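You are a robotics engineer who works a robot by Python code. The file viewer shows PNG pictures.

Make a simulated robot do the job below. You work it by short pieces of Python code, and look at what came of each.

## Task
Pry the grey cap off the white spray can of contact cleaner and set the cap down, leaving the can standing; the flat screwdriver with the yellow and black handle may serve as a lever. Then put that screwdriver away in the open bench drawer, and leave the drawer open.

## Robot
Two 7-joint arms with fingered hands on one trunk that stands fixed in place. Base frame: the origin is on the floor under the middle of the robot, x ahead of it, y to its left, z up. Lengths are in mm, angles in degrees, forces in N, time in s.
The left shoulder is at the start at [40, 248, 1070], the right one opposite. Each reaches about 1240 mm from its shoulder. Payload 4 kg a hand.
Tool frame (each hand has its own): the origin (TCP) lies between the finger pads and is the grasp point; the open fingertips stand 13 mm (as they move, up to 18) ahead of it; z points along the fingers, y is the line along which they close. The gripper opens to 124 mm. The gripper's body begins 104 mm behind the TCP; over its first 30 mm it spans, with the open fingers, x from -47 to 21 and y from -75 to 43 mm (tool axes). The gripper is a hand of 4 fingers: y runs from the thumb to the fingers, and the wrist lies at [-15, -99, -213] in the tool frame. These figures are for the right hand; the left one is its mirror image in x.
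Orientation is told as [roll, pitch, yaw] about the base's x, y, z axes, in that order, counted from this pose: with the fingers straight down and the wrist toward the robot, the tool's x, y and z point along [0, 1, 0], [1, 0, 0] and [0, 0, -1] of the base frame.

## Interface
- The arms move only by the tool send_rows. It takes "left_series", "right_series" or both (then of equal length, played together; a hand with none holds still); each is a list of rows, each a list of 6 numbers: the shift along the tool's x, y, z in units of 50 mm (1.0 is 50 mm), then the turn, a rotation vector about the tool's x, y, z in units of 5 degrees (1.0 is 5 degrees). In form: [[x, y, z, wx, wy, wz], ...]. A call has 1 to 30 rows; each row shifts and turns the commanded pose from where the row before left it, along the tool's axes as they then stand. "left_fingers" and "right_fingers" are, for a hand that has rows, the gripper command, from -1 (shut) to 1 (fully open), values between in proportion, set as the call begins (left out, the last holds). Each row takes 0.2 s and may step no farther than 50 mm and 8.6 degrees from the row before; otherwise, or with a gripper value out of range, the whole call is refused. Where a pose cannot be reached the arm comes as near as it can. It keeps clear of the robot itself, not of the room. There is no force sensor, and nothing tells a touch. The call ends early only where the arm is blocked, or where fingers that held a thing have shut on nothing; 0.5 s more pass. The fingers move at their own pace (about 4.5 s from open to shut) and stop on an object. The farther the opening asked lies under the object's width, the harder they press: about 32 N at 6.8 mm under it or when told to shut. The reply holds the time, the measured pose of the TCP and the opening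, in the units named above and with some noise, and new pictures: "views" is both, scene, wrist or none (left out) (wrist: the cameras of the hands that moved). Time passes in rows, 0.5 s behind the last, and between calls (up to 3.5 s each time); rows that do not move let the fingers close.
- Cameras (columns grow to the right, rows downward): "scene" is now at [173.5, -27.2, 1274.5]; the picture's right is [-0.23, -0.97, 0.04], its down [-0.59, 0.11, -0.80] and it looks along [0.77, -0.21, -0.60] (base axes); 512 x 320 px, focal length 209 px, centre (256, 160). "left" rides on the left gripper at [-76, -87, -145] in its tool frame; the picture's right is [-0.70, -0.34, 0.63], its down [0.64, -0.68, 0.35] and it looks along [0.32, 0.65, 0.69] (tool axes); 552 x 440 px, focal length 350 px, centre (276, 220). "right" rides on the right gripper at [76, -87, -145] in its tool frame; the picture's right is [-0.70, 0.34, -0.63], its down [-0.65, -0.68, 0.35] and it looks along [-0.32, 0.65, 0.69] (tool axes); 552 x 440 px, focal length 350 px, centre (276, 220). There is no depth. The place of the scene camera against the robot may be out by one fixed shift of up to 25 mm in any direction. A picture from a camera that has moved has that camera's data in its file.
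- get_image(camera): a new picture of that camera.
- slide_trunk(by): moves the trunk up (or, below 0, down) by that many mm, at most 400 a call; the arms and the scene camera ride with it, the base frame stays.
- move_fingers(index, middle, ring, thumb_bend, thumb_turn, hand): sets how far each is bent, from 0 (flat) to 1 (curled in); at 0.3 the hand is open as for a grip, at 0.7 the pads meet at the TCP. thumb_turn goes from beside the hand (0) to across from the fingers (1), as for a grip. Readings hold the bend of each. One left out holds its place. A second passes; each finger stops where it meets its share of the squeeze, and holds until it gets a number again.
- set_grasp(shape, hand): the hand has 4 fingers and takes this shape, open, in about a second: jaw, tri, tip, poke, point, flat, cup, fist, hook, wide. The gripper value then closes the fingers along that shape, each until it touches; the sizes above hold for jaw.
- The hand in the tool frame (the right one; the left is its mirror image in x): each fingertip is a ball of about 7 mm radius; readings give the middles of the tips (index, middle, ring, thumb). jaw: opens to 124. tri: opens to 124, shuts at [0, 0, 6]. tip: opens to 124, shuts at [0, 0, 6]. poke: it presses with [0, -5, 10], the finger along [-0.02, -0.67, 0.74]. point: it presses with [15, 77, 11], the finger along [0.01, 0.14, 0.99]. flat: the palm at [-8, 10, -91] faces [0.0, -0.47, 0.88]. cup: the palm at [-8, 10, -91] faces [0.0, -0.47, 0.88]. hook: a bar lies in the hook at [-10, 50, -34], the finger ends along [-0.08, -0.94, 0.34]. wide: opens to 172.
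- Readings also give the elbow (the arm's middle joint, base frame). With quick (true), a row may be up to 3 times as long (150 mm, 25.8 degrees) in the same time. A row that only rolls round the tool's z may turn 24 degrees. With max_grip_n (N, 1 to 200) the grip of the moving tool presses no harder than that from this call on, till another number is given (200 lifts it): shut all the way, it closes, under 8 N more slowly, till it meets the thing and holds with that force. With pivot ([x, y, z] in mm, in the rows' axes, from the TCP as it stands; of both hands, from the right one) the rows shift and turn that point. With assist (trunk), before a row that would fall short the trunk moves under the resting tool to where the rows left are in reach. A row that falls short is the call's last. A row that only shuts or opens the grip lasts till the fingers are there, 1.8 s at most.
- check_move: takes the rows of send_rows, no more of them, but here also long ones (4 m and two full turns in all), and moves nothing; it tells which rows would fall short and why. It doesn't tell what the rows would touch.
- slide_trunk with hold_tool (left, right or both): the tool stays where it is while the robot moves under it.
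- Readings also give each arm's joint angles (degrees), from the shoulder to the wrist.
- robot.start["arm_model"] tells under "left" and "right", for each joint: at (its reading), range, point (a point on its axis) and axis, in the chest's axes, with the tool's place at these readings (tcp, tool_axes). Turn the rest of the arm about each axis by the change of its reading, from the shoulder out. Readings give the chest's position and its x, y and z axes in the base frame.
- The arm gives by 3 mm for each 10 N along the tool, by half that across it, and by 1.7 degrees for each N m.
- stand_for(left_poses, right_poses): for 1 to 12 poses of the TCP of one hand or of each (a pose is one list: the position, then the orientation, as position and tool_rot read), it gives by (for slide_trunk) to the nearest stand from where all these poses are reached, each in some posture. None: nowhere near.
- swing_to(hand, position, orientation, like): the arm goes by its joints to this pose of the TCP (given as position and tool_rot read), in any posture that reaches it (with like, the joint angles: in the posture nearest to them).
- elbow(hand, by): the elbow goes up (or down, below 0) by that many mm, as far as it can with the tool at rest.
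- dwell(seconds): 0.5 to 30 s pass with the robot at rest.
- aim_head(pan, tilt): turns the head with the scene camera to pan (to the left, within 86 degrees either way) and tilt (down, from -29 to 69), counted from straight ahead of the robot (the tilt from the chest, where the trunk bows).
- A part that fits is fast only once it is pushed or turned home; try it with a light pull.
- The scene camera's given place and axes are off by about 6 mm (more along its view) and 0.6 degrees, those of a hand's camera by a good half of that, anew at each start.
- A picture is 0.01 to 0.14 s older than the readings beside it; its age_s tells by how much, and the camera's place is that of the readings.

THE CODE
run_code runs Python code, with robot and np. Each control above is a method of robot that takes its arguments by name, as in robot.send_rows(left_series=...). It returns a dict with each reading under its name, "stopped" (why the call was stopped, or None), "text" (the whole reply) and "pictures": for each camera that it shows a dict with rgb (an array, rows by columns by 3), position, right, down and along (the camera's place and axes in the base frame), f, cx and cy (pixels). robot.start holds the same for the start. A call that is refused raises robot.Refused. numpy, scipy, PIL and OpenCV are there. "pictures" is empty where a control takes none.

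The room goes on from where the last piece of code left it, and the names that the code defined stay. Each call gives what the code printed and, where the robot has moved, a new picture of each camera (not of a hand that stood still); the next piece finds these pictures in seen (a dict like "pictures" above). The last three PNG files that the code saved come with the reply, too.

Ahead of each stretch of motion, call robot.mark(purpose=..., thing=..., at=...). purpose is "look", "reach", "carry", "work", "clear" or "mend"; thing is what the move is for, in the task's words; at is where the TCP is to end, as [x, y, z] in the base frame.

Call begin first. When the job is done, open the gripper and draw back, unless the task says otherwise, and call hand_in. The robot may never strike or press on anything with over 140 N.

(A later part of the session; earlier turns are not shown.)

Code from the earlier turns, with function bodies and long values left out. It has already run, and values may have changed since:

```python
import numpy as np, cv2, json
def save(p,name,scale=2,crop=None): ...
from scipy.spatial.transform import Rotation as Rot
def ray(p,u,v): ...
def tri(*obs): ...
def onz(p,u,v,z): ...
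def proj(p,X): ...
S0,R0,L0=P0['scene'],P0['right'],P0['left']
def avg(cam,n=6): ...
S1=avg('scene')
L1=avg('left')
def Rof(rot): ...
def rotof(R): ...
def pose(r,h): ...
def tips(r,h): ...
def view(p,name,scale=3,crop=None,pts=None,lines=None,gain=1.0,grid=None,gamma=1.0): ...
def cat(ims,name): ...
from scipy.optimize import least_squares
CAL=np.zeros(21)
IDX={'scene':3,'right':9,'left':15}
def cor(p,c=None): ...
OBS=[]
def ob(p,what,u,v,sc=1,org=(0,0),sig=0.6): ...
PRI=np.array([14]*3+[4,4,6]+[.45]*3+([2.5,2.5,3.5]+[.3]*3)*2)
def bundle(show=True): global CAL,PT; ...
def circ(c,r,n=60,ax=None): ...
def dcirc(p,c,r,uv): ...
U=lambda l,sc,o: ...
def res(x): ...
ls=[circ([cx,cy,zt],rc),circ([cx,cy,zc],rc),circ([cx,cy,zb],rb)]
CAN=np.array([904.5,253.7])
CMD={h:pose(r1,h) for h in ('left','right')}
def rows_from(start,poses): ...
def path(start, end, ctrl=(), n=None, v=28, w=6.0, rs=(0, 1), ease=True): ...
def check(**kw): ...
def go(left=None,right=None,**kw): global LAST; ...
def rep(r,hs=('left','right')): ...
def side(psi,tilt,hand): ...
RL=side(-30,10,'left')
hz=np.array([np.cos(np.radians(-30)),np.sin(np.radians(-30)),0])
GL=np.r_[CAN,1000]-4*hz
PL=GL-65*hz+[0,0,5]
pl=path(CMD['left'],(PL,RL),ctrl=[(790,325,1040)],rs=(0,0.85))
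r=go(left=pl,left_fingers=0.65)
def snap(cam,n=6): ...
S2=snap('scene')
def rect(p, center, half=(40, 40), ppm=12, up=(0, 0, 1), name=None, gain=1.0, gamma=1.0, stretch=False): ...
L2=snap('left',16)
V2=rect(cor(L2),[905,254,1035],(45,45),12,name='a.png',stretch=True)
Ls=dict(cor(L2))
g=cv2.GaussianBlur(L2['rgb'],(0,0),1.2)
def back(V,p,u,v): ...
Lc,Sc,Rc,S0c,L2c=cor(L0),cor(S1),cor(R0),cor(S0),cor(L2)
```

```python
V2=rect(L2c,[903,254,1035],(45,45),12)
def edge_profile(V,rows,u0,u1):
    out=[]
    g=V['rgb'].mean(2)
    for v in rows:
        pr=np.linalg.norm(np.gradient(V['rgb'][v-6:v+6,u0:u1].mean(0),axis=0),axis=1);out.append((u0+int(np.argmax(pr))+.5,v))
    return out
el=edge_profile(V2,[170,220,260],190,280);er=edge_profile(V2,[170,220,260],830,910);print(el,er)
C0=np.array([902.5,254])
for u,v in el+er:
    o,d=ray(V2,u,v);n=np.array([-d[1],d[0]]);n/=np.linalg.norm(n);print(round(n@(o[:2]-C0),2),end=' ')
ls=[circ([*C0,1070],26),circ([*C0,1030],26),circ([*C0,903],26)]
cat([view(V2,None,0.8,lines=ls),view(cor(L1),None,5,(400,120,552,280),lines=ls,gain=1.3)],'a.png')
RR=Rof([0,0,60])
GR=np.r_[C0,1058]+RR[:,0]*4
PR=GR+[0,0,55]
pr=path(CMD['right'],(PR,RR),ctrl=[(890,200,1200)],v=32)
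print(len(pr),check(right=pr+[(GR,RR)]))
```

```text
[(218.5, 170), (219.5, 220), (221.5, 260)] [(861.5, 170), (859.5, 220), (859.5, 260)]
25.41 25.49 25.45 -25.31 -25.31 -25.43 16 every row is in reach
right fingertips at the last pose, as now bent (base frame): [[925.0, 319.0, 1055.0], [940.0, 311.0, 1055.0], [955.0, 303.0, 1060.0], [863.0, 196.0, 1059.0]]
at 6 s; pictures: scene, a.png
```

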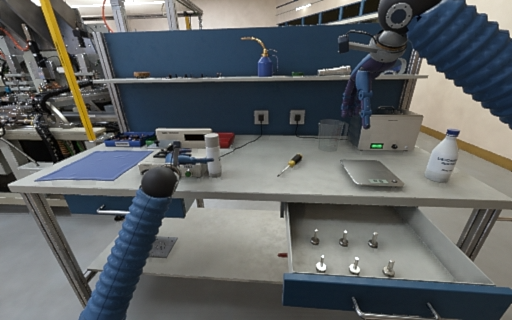

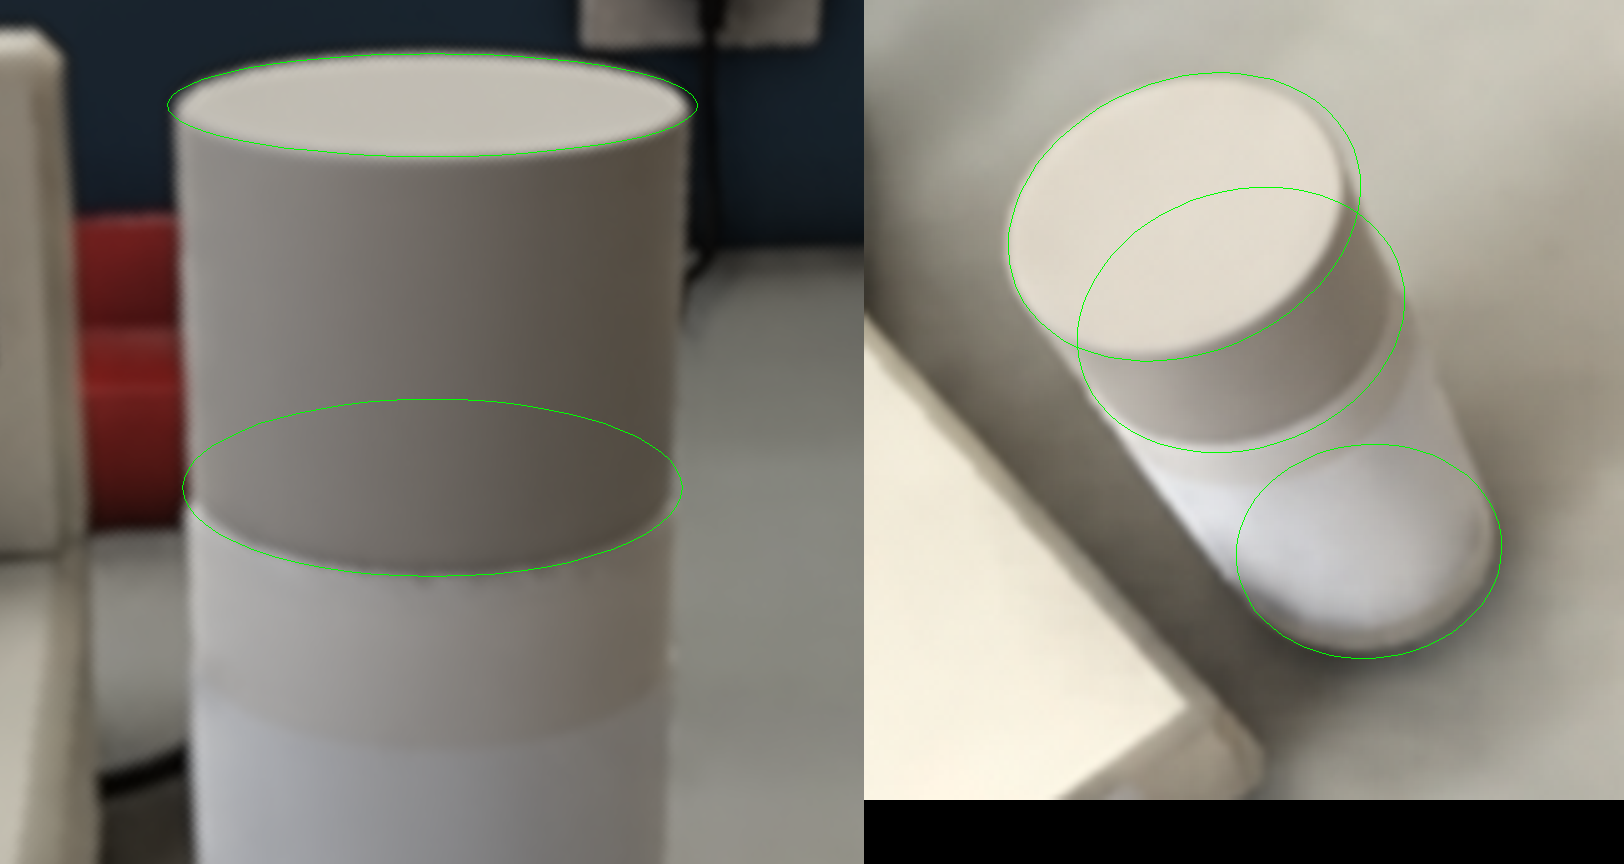

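```python
C0=np.array([903,254.3])
GL=np.r_[C0,1001]-4*hz
GR=np.r_[C0,1056]+RR[:,0]*5
PR=GR+[0,0,50]
pr=path(CMD['right'],(PR,RR),ctrl=[(890,200,1200)],v=30)
pl=path(CMD['left'],(GL,RL),n=7)
robot.mark(purpose='reach',thing='white spray can and its grey cap',at=[float(x) for x in GR])
r=go(left=pl,right=pr,right_fingers=0.45);r3=r
L3=snap('left');S3=snap('scene');R3=snap('right')
ls=[circ([*C0,1070],25.4),circ([*C0,1030],25.4),circ([*C0,902],25.6)]
view(cor(L3),'a.png',2.5,lines=ls,pts=np.r_[tips(r,'left'),tips(r,'right')],gain=1.2)
view(cor(R3),'b.png',2.5,lines=ls,pts=np.r_[tips(r,'left'),tips(r,'right')],gain=1.2)
view(cor(S3),'c.png',3,pts=np.r_[tips(r,'left'),tips(r,'right')])
```

```text
left t 10.6 pos [ 899.5  256.3 1001.8] rot [-80.1, -0.1, 59.9] err [-0.04  0.    0.8 ] [ 0.04 -0.14 -0.1 ] w 96.8 stopped None
   bend [0.37, 0.37, 0.37, 0.37, 0.98] tips [[-7.8, 58.1, 5.1], [9.9, 58.0, 4.8], [25.2, 59.5, 0.8], [0.6, -61.2, 4.6]] 
   q [43.2, 18.9, -11.6, 111.9, -3.4, -64.6, 107.9] elbow [353.3, 407.0, 683.3] chest [7.8, 1.3, 1073.9]
right t 10.6 pos [ 898.1  255.2 1107.9] rot [0.0, 0.2, 59.9] err [-0.57 -1.6   1.9 ] [-0.17  0.1  -0.1 ] w 89.6 stopped None
   bend [0.41, 0.41, 0.41, 0.42, 0.99] tips [[8.3, 52.1, 5.1], [-9.3, 52.4, 5.0], [-25.4, 53.1, -0.2], [0.0, -53.5, 5.6]] 
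   q [108.4, -4.0, -72.3, 47.2, 90.8, -72.4, -7.9] elbow [543.6, -176.5, 1173.4] chest [7.8, 1.3, 1073.9]
at 11 s; pictures: scene, right, left, a.png, b.png, c.png
```

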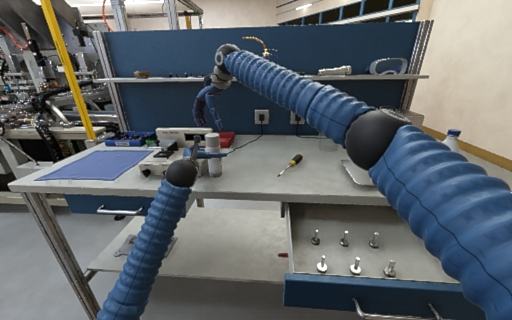

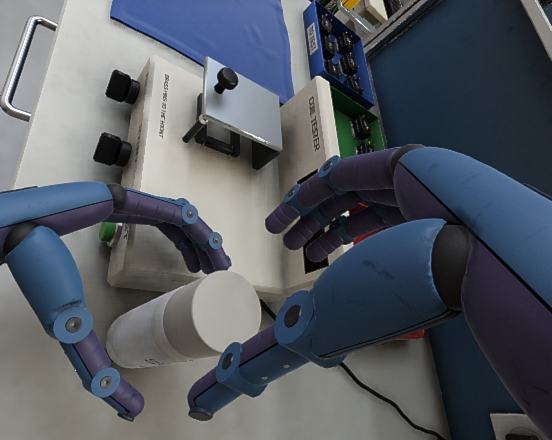

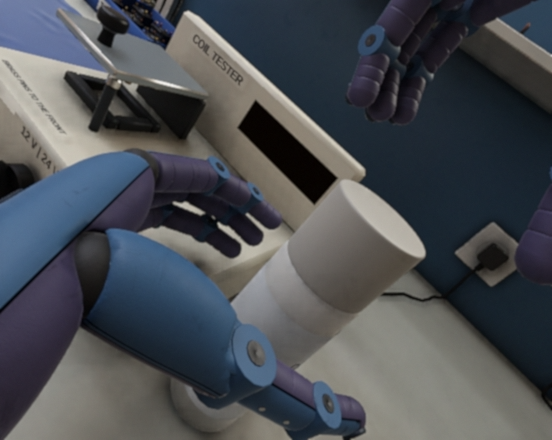

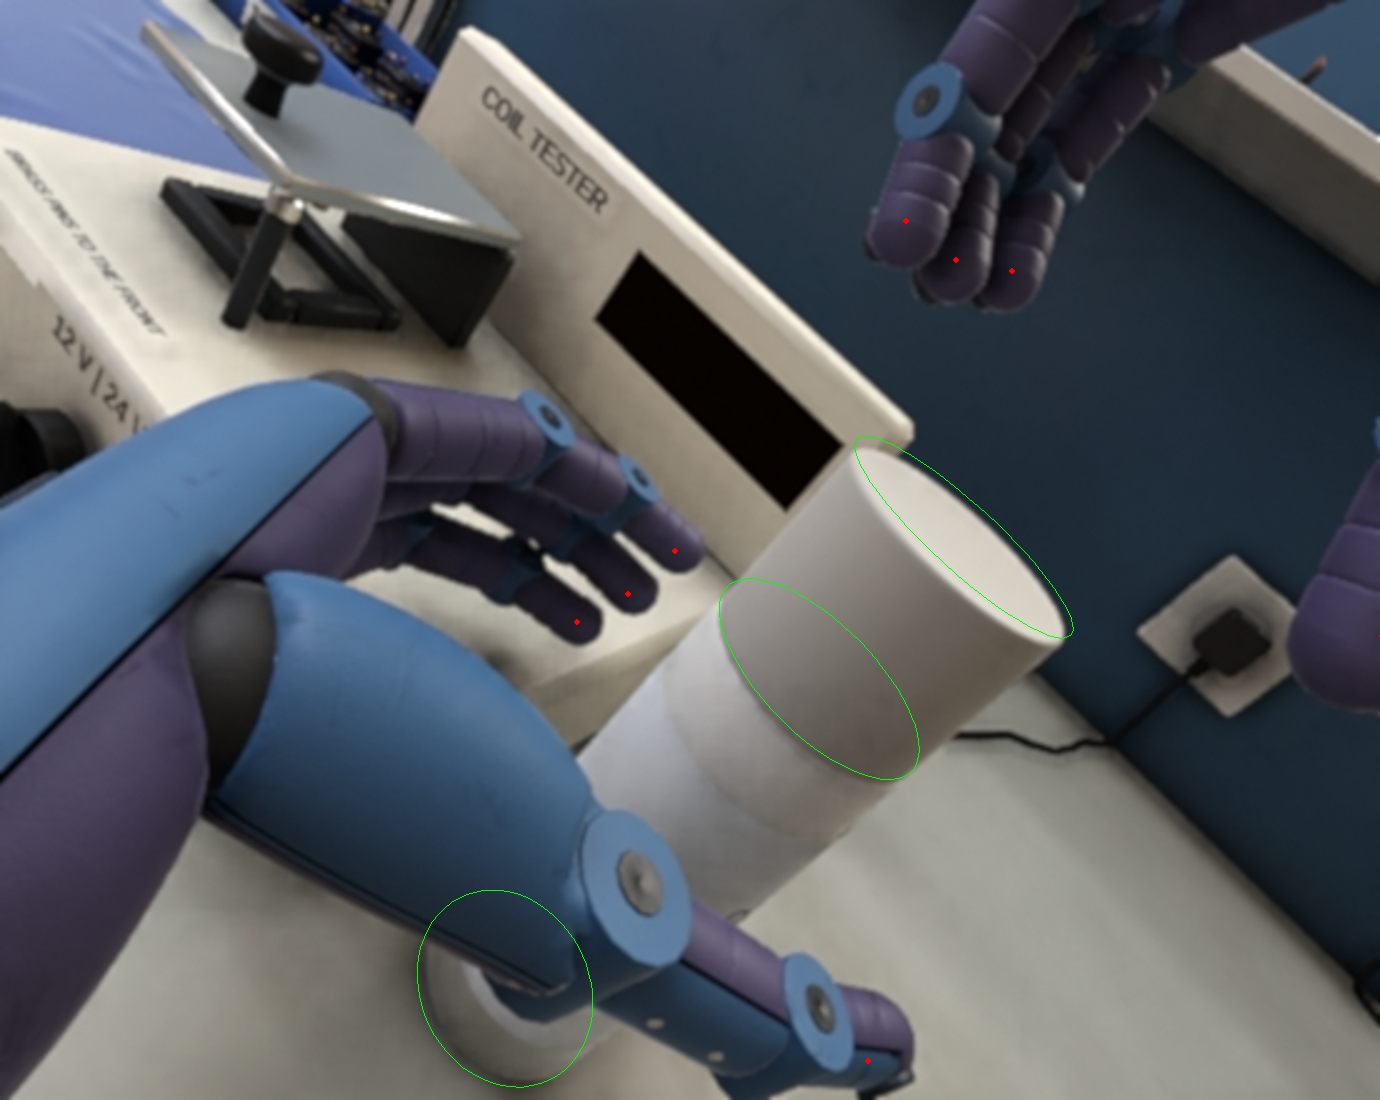

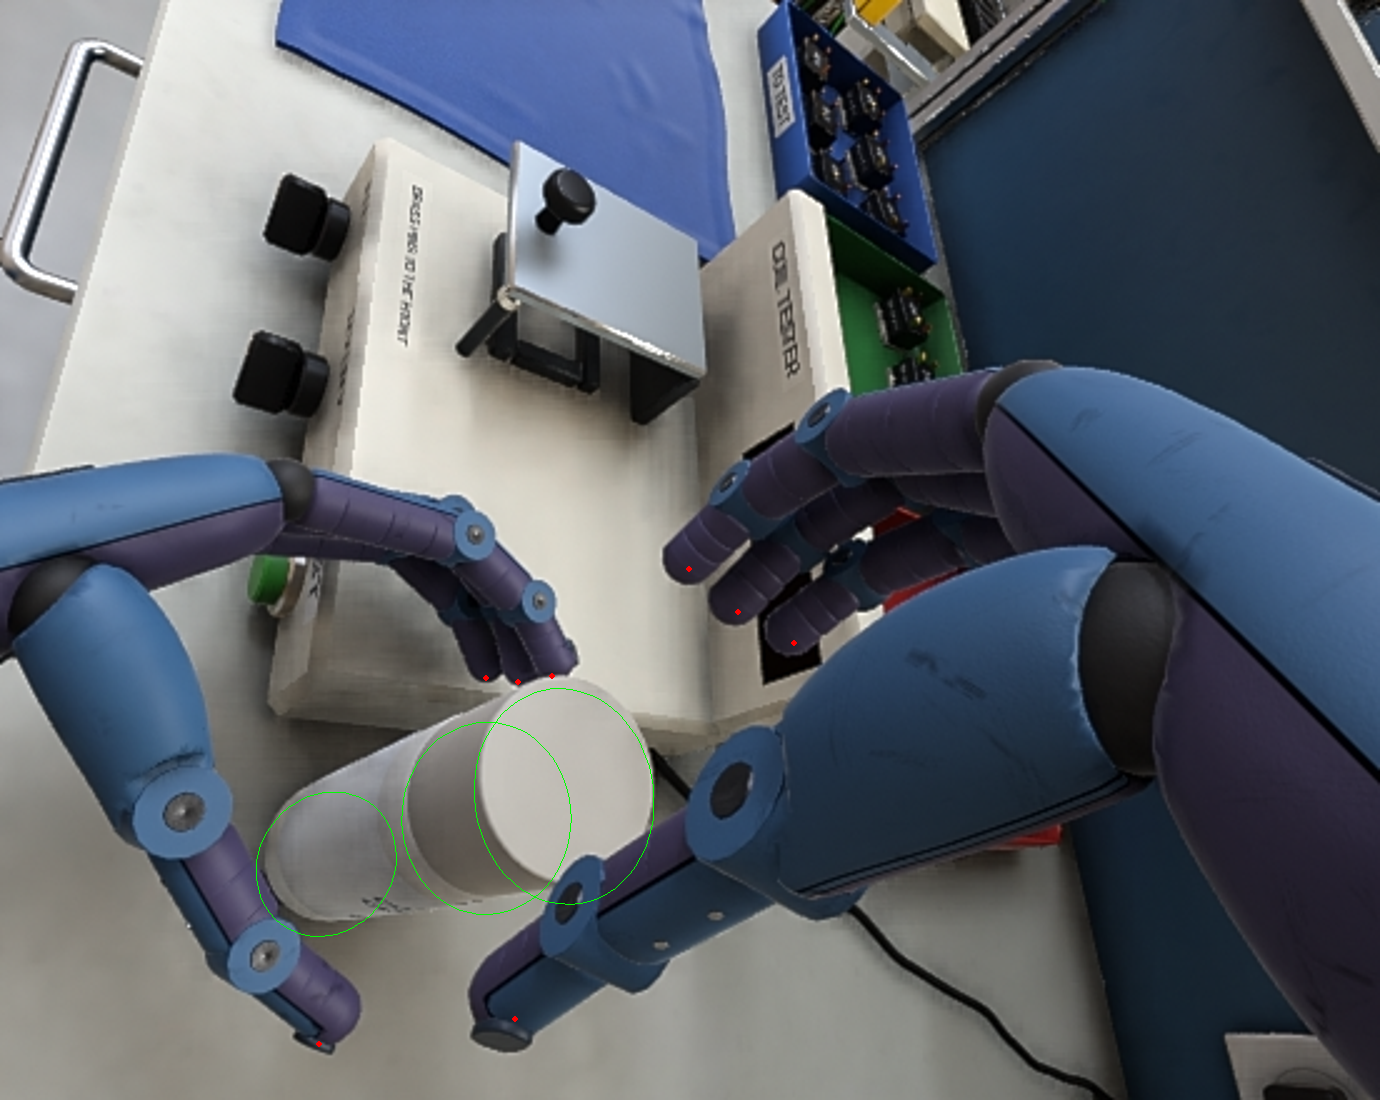

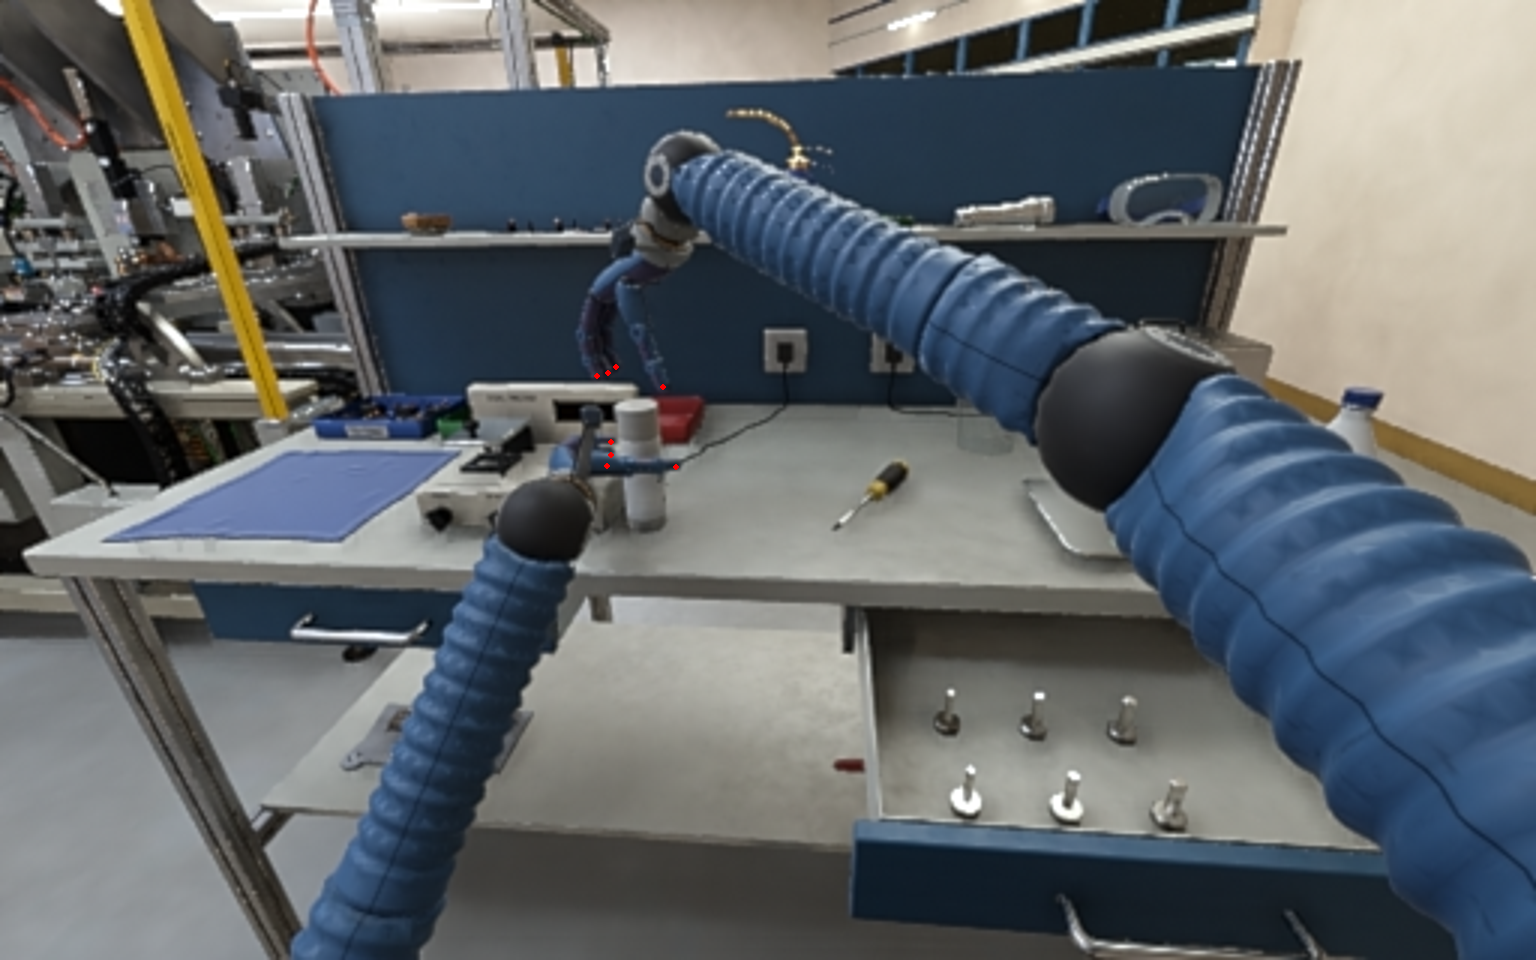

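```python
ob(L3,'d1',640,251,2.5);ob(L3,'d2',595,318,2.5);ob(L3,'d3',843,445,2.5);ob(L3,'d4',788,512,2.5)
ob(L3,'s1',1234,553,2.5);ob(L3,'s3',1229,717,2.5);ob(L3,'s4',1136,632,2.5)
ob(L3,'cantop',959,541,2.5,sig=1);ob(R3,'cantop',566,785,2.5,sig=1.5)
ob(R3,'d4',763,685,2.5);ob(R3,'knob',570,195,2.5);ob(L3,'knob',282,47,2.5,sig=1)
ob(R3,'tc',316,680,2.5,sig=2);ob(R3,'green',258,579,2.5,sig=1.5)
tl,tr=tips(r3,'left'),tips(r3,'right')
ob(R3,tl[0],556,658,2.5,sig=2);ob(R3,tl[3],333,1015,2.5,sig=4);ob(L3,tr[0],906,230,2.5,sig=3)
ob(R3,tr[0],689,557,2.5,sig=2);ob(R3,tr[1],735,599,2.5,sig=2);ob(R3,tr[2],790,631,2.5,sig=2)
f=bundle()
```

```text
[[-12.44  10.21  -3.74]
 [  1.23   3.76 -11.25]
 [ -0.13  -0.09   0.32]
 [  0.46  -1.51  -5.38]
 [ -0.06  -0.17   0.22]
 [  2.51  -2.43  -6.06]
 [ -0.1   -0.03   0.34]]
rms 0.6488781267521869 max 2.2543904858934334
bcap [ 913.08 -595.66 1089.91] [7.25 7.95 3.72]
cantop [ 900.23  252.92 1070.85] [1.22 0.68 0.91]
d1 [1042.41  424.16 1033.35] [1.97 1.32 1.17]
d2 [1043.07  425.22 1000.51] [2.12 1.4  1.38]
d3 [1041.03  311.78 1032.88] [1.98 0.86 1.09]
d4 [1041.12  311.76 1000.6 ] [1.88 0.84 1.27]
green [856.47 349.02 926.1 ] [1.68 1.39 2.32]
hf [990.64 -54.68 910.58] [8.   1.58 8.14]
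knob [ 923.98  488.78 1034.88] [1.31 1.44 1.28]
p1 [ 690.14 -120.21  783.14] [2.17 1.28 3.7 ]
p2 [ 690.46 -210.02  781.9 ] [2.17 1.52 3.75]
p3 [ 689.66 -300.57  782.31] [2.2  1.98 3.86]
red [1367.77  259.73  939.14] [16.82  2.9   9.9 ]
s1 [1453.09  140.91 1061.94] [11.65  1.83  1.88]
s2 [1453.69   55.48 1062.18] [10.48  2.53  2.01]
s3 [1448.56   57.45  977.2 ] [10.87  2.56  2.74]
s4 [1442.86  142.04  978.27] [12.08  1.85  2.88]
sock [1480.26 -169.28  967.81] [23.78  3.27  8.13]
sock2 [1452.33 -166.55 1061.54] [25.64  3.23  6.67]
tc [873.29 304.4  962.61] [1.52 0.79 1.37]
tip [895.73   1.68 903.7 ] [3.36 1.26 3.37]
zero [ 853.28 -347.23  919.44] [3.34 2.93 4.3 ]
at 11 s; pictures: none, as the robot has not moved
```

```python
def proj(p,X):
    X=np.atleast_2d(X)-p['position'];z=X@p['along']
    a,b=(X@p['right'])/z,(X@p['down'])/z;k=1+p.get('k1',0)*np.minimum(a*a+b*b,3)
    return np.stack([p['cx']+p['f']*a*k,p['cy']+p['f']*b*k],-1)
def ray(p,u,v):
    a0,b0=(u-p['cx'])/p['f'],(v-p['cy'])/p['f'];a,b=a0,b0
    for i in range(15):
        k=1+p.get('k1',0)*(a*a+b*b);a,b=a0/k,b0/k
    d=np.array(p['along'])+np.array(p['right'])*a+np.array(p['down'])*b
    return np.array(p['position'],float),d/np.linalg.norm(d)
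ID2={'scene':21,'right':23,'left':25}
def cor(p,c=None):
    if c is None:c=CAL
    i=IDX[p['cam']];M=np.stack([p['right'],p['down'],p['along']],1)
    q=dict(p);q['position']=p['position']+M@c[i:i+3]+(c[:3] if p['cam']=='scene' else 0)
    M2=M@Rot.from_rotvec(np.radians(c[i+3:i+6])).as_matrix()
    q['right'],q['down'],q['along']=M2.T
    j=ID2[p['cam']];q['f']=p['f']*(1+c[j]/100);q['k1']=c[j+1]/100
    return q
CAL=np.r_[CAL[:21],np.zeros(6)];PRI=np.r_[PRI[:21],[1,3]*3];NC=27
def bundle(show=True):
    global CAL,PT
    names=sorted({o[1] for o in OBS if isinstance(o[1],str)})
    X0=[tri(*[(cor(o[0]),o[2],o[3]) for o in OBS if isinstance(o[1],str) and o[1]==n])[0] for n in names]
    def res(x):
        c=x[:NC];P=x[NC:].reshape(-1,3);out=[c/PRI];cache={}
        for p,w,u,v,sg in OBS:
            if id(p) not in cache:cache[id(p)]=cor(p,c)
            X=P[names.index(w)] if isinstance(w,str) else w
            out.append((proj(cache[id(p)],X)[0]-[u,v])/sg)
        return np.concatenate(out)
    f=least_squares(res,np.concatenate([CAL,np.ravel(X0)]),loss='soft_l1',f_scale=2)
    CAL=f.x[:NC];PT=dict(zip(names,f.x[NC:].reshape(-1,3)))
    sd=np.sqrt(np.diag(np.linalg.inv(f.jac.T@f.jac)))
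    if show:
        print(CAL[:21].reshape(-1,3),CAL[21:],sd[21:27]);print('rms',np.sqrt(np.mean(f.fun**2)),'max',np.abs(f.fun).max())
        for i,n in enumerate(names):print(n,PT[n],sd[NC+3*i:NC+3+3*i])
    return f
f=bundle()
c=PT['cantop']
ls=[circ(c,25.5),circ(c-[0,0,39],25.5),circ([c[0],c[1],902],25.6)]
cat([view(cor(L3),None,3,(150,150,450,440),lines=ls,gain=1.2),view(cor(R3),None,4,(80,240,290,440),lines=ls,gain=1.2)],'a.png')
```

```text
[[-13.56   9.48  -4.14]
 [  0.61   2.4   -4.95]
 [ -0.17  -0.07   0.3 ]
 [  0.29  -1.93  -4.17]
 [ -0.15  -0.14   0.19]
 [  2.74  -2.27  -4.45]
 [ -0.09  -0.08   0.31]] [-0.67 -0.49 -0.59  0.01 -0.55 -0.5 ] [0.54 0.53 0.8  1.86 0.72 1.26]
rms 0.6210859982931638 max 2.217520332778046
bcap [ 912.67 -597.26 1090.57] [7.76 8.67 4.03]
cantop [ 900.23  252.9  1070.71] [1.23 0.68 0.92]
d1 [1042.48  424.4  1033.33] [1.99 1.33 1.19]
d2 [1043.22  425.44 1000.34] [2.15 1.42 1.4 ]
d3 [1041.21  311.75 1032.79] [2.   0.88 1.12]
d4 [1041.47  311.7  1000.37] [1.89 0.85 1.28]
green [856.16 348.83 926.06] [1.73 1.39 2.33]
hf [989.63 -54.55 911.13] [7.98 1.69 8.12]
knob [ 923.86  489.02 1034.76] [1.37 1.47 1.36]
p1 [ 688.96 -120.21  784.26] [3.1  1.55 4.38]
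p2 [ 689.11 -209.92  783.09] [2.78 1.72 4.23]
p3 [ 688.16 -300.44  783.57] [2.8  2.22 4.38]
red [1369.08  259.17  939.32] [16.77  2.97  9.84]
s1 [1448.84  140.78 1063.21] [12.86  1.86  2.23]
s2 [1449.09   55.38 1063.7 ] [12.89  2.51  2.66]
s3 [1444.29   57.37  978.71] [12.58  2.59  3.22]
s4 [1438.58  141.92  979.66] [13.06  1.89  3.16]
sock [1479.27 -169.2   968.95] [24.44  3.3   8.25]
sock2 [1450.22 -166.34 1063.  ] [26.68  3.23  6.74]
tc [872.97 304.22 962.84] [1.61 0.8  1.45]
tip [894.84   1.69 904.11] [3.46 1.33 3.44]
zero [ 852.17 -347.44  920.07] [3.59 3.03 4.46]
at 11 s; pictures: a.png
```

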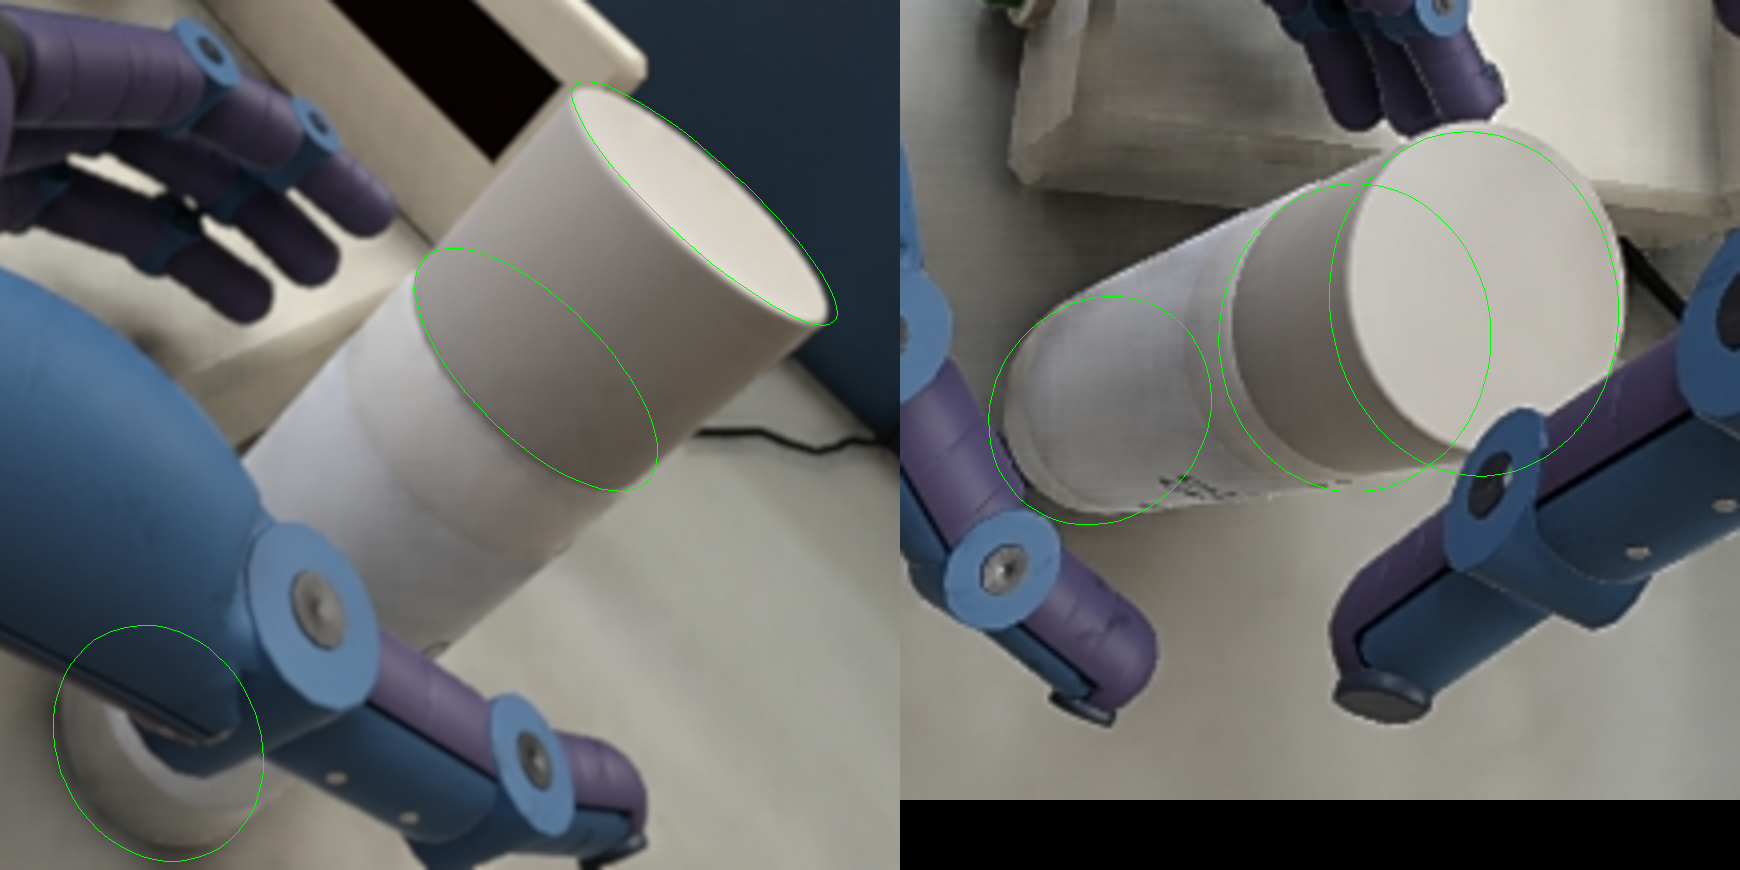

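```python
C0=np.array([902.3,254.2])
GR=np.r_[C0,1052]+RR[:,0]*5
robot.mark(purpose='reach',thing='white spray can and its grey cap',at=[float(x) for x in GR])
pr=path(CMD['right'],(GR,RR),n=10)
r=go(left=[CMD['left']]*11,right=pr,left_fingers=-1);r4=r
L4=snap('left');S4=snap('scene');R4=snap('right')
ls=[circ([*C0,1070],25),circ([*C0,1031],25),circ([*C0,902],25.3)]
view(cor(L4),'a.png',2.5,lines=ls,pts=np.r_[tips(r,'left'),tips(r,'right')],gain=1.2)
view(cor(R4),'b.png',2.5,lines=ls,pts=np.r_[tips(r,'left'),tips(r,'right')],gain=1.2)
```

```text
left t 13.3 pos [ 898.8  255.8 1002.1] rot [-80.0, -0.1, 59.9] err [-0.74 -0.5   1.1 ] [ 0.09 -0.05 -0.1 ] w 63.4 stopped None
   bend [0.61, 0.56, 0.59, 0.42, 0.99] tips [[-8.6, 21.5, 4.6], [9.5, 30.5, 3.6], [24.6, 23.4, 0.1], [0.2, -52.1, 5.9]] 
   q [43.1, 18.9, -11.7, 111.9, -3.4, -64.5, 108.0] elbow [350.8, 412.4, 687.9] chest [6.4, 2.0, 1073.6]
right t 13.3 pos [ 895.5  255.4 1053. ] rot [0.0, 0.2, 59.9] err [-2.47 -1.3   1.  ] [-0.17  0.1  -0.1 ] w 89.6 stopped None
   bend [0.41, 0.41, 0.41, 0.42, 0.99] tips [[8.3, 52.1, 5.1], [-9.3, 52.4, 5.0], [-25.4, 53.1, -0.2], [0.0, -53.5, 5.6]] 
   q [109.9, -1.3, -84.8, 51.8, 100.0, -64.0, -6.5] elbow [545.9, -198.6, 1179.1] chest [6.4, 2.0, 1073.6]
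at 13 s; pictures: scene, right, left, a.png, b.png
```

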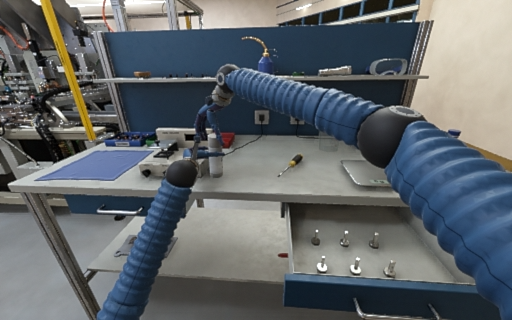

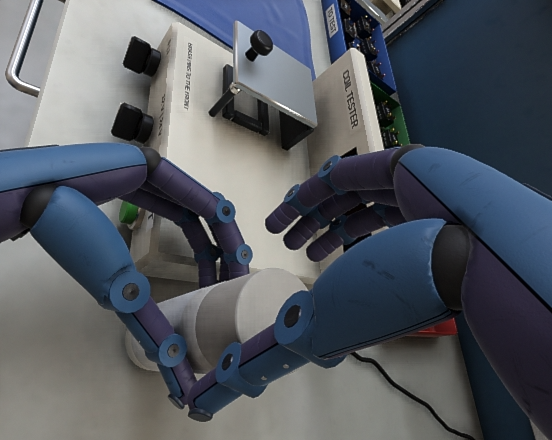

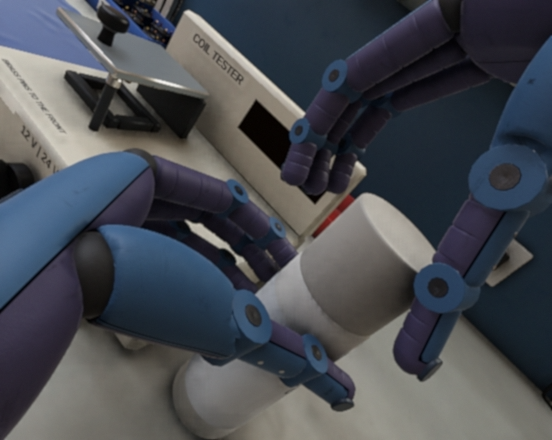

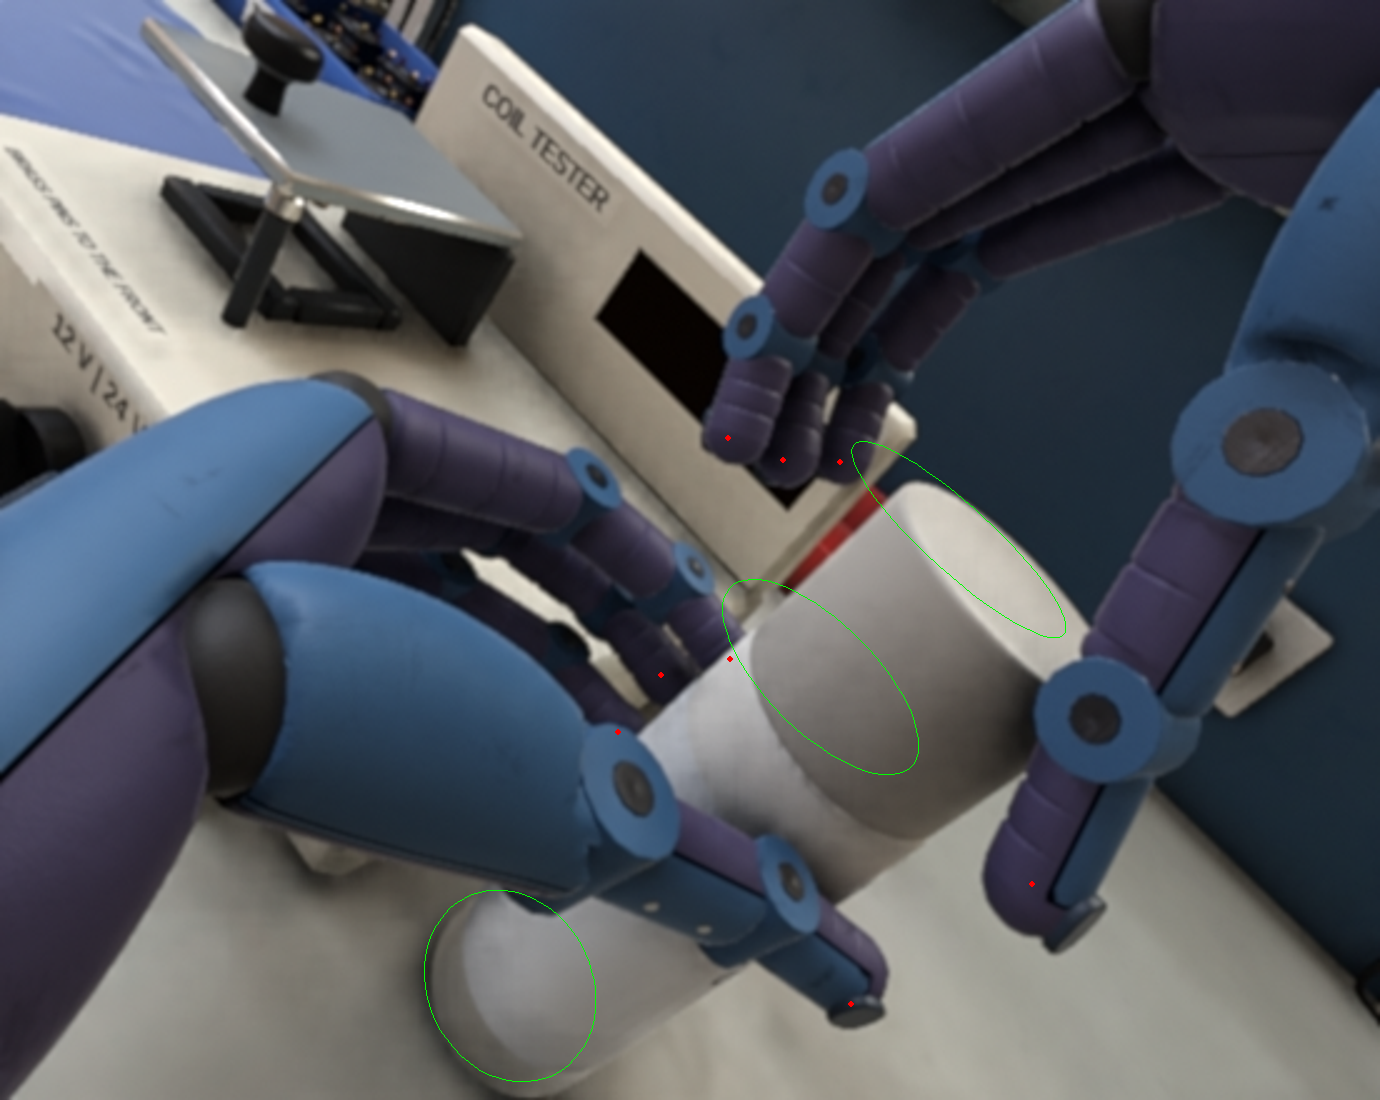

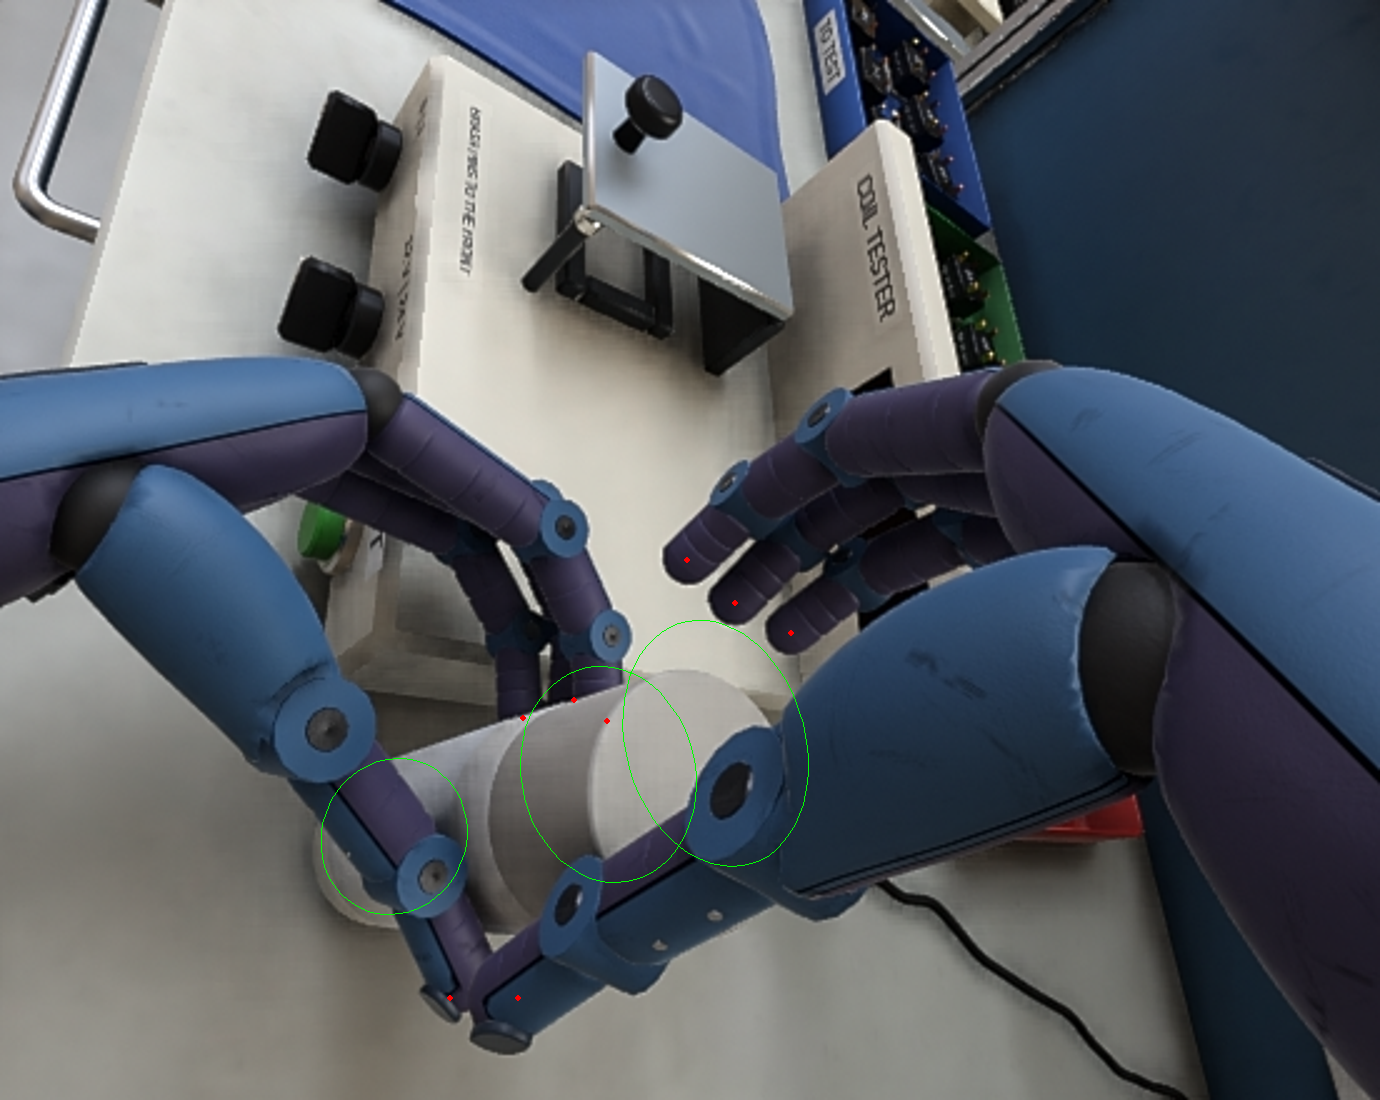

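```python
view(cor(L4),'a.png',4,(150,170,460,440),gain=1.3)
view(cor(R4),'b.png',6,(110,240,330,430),gain=1.3)
view(cor(S4),'c.png',12,(170,100,250,190),lines=ls)
```

```text
at 13 s; pictures: a.png, b.png, c.png
```

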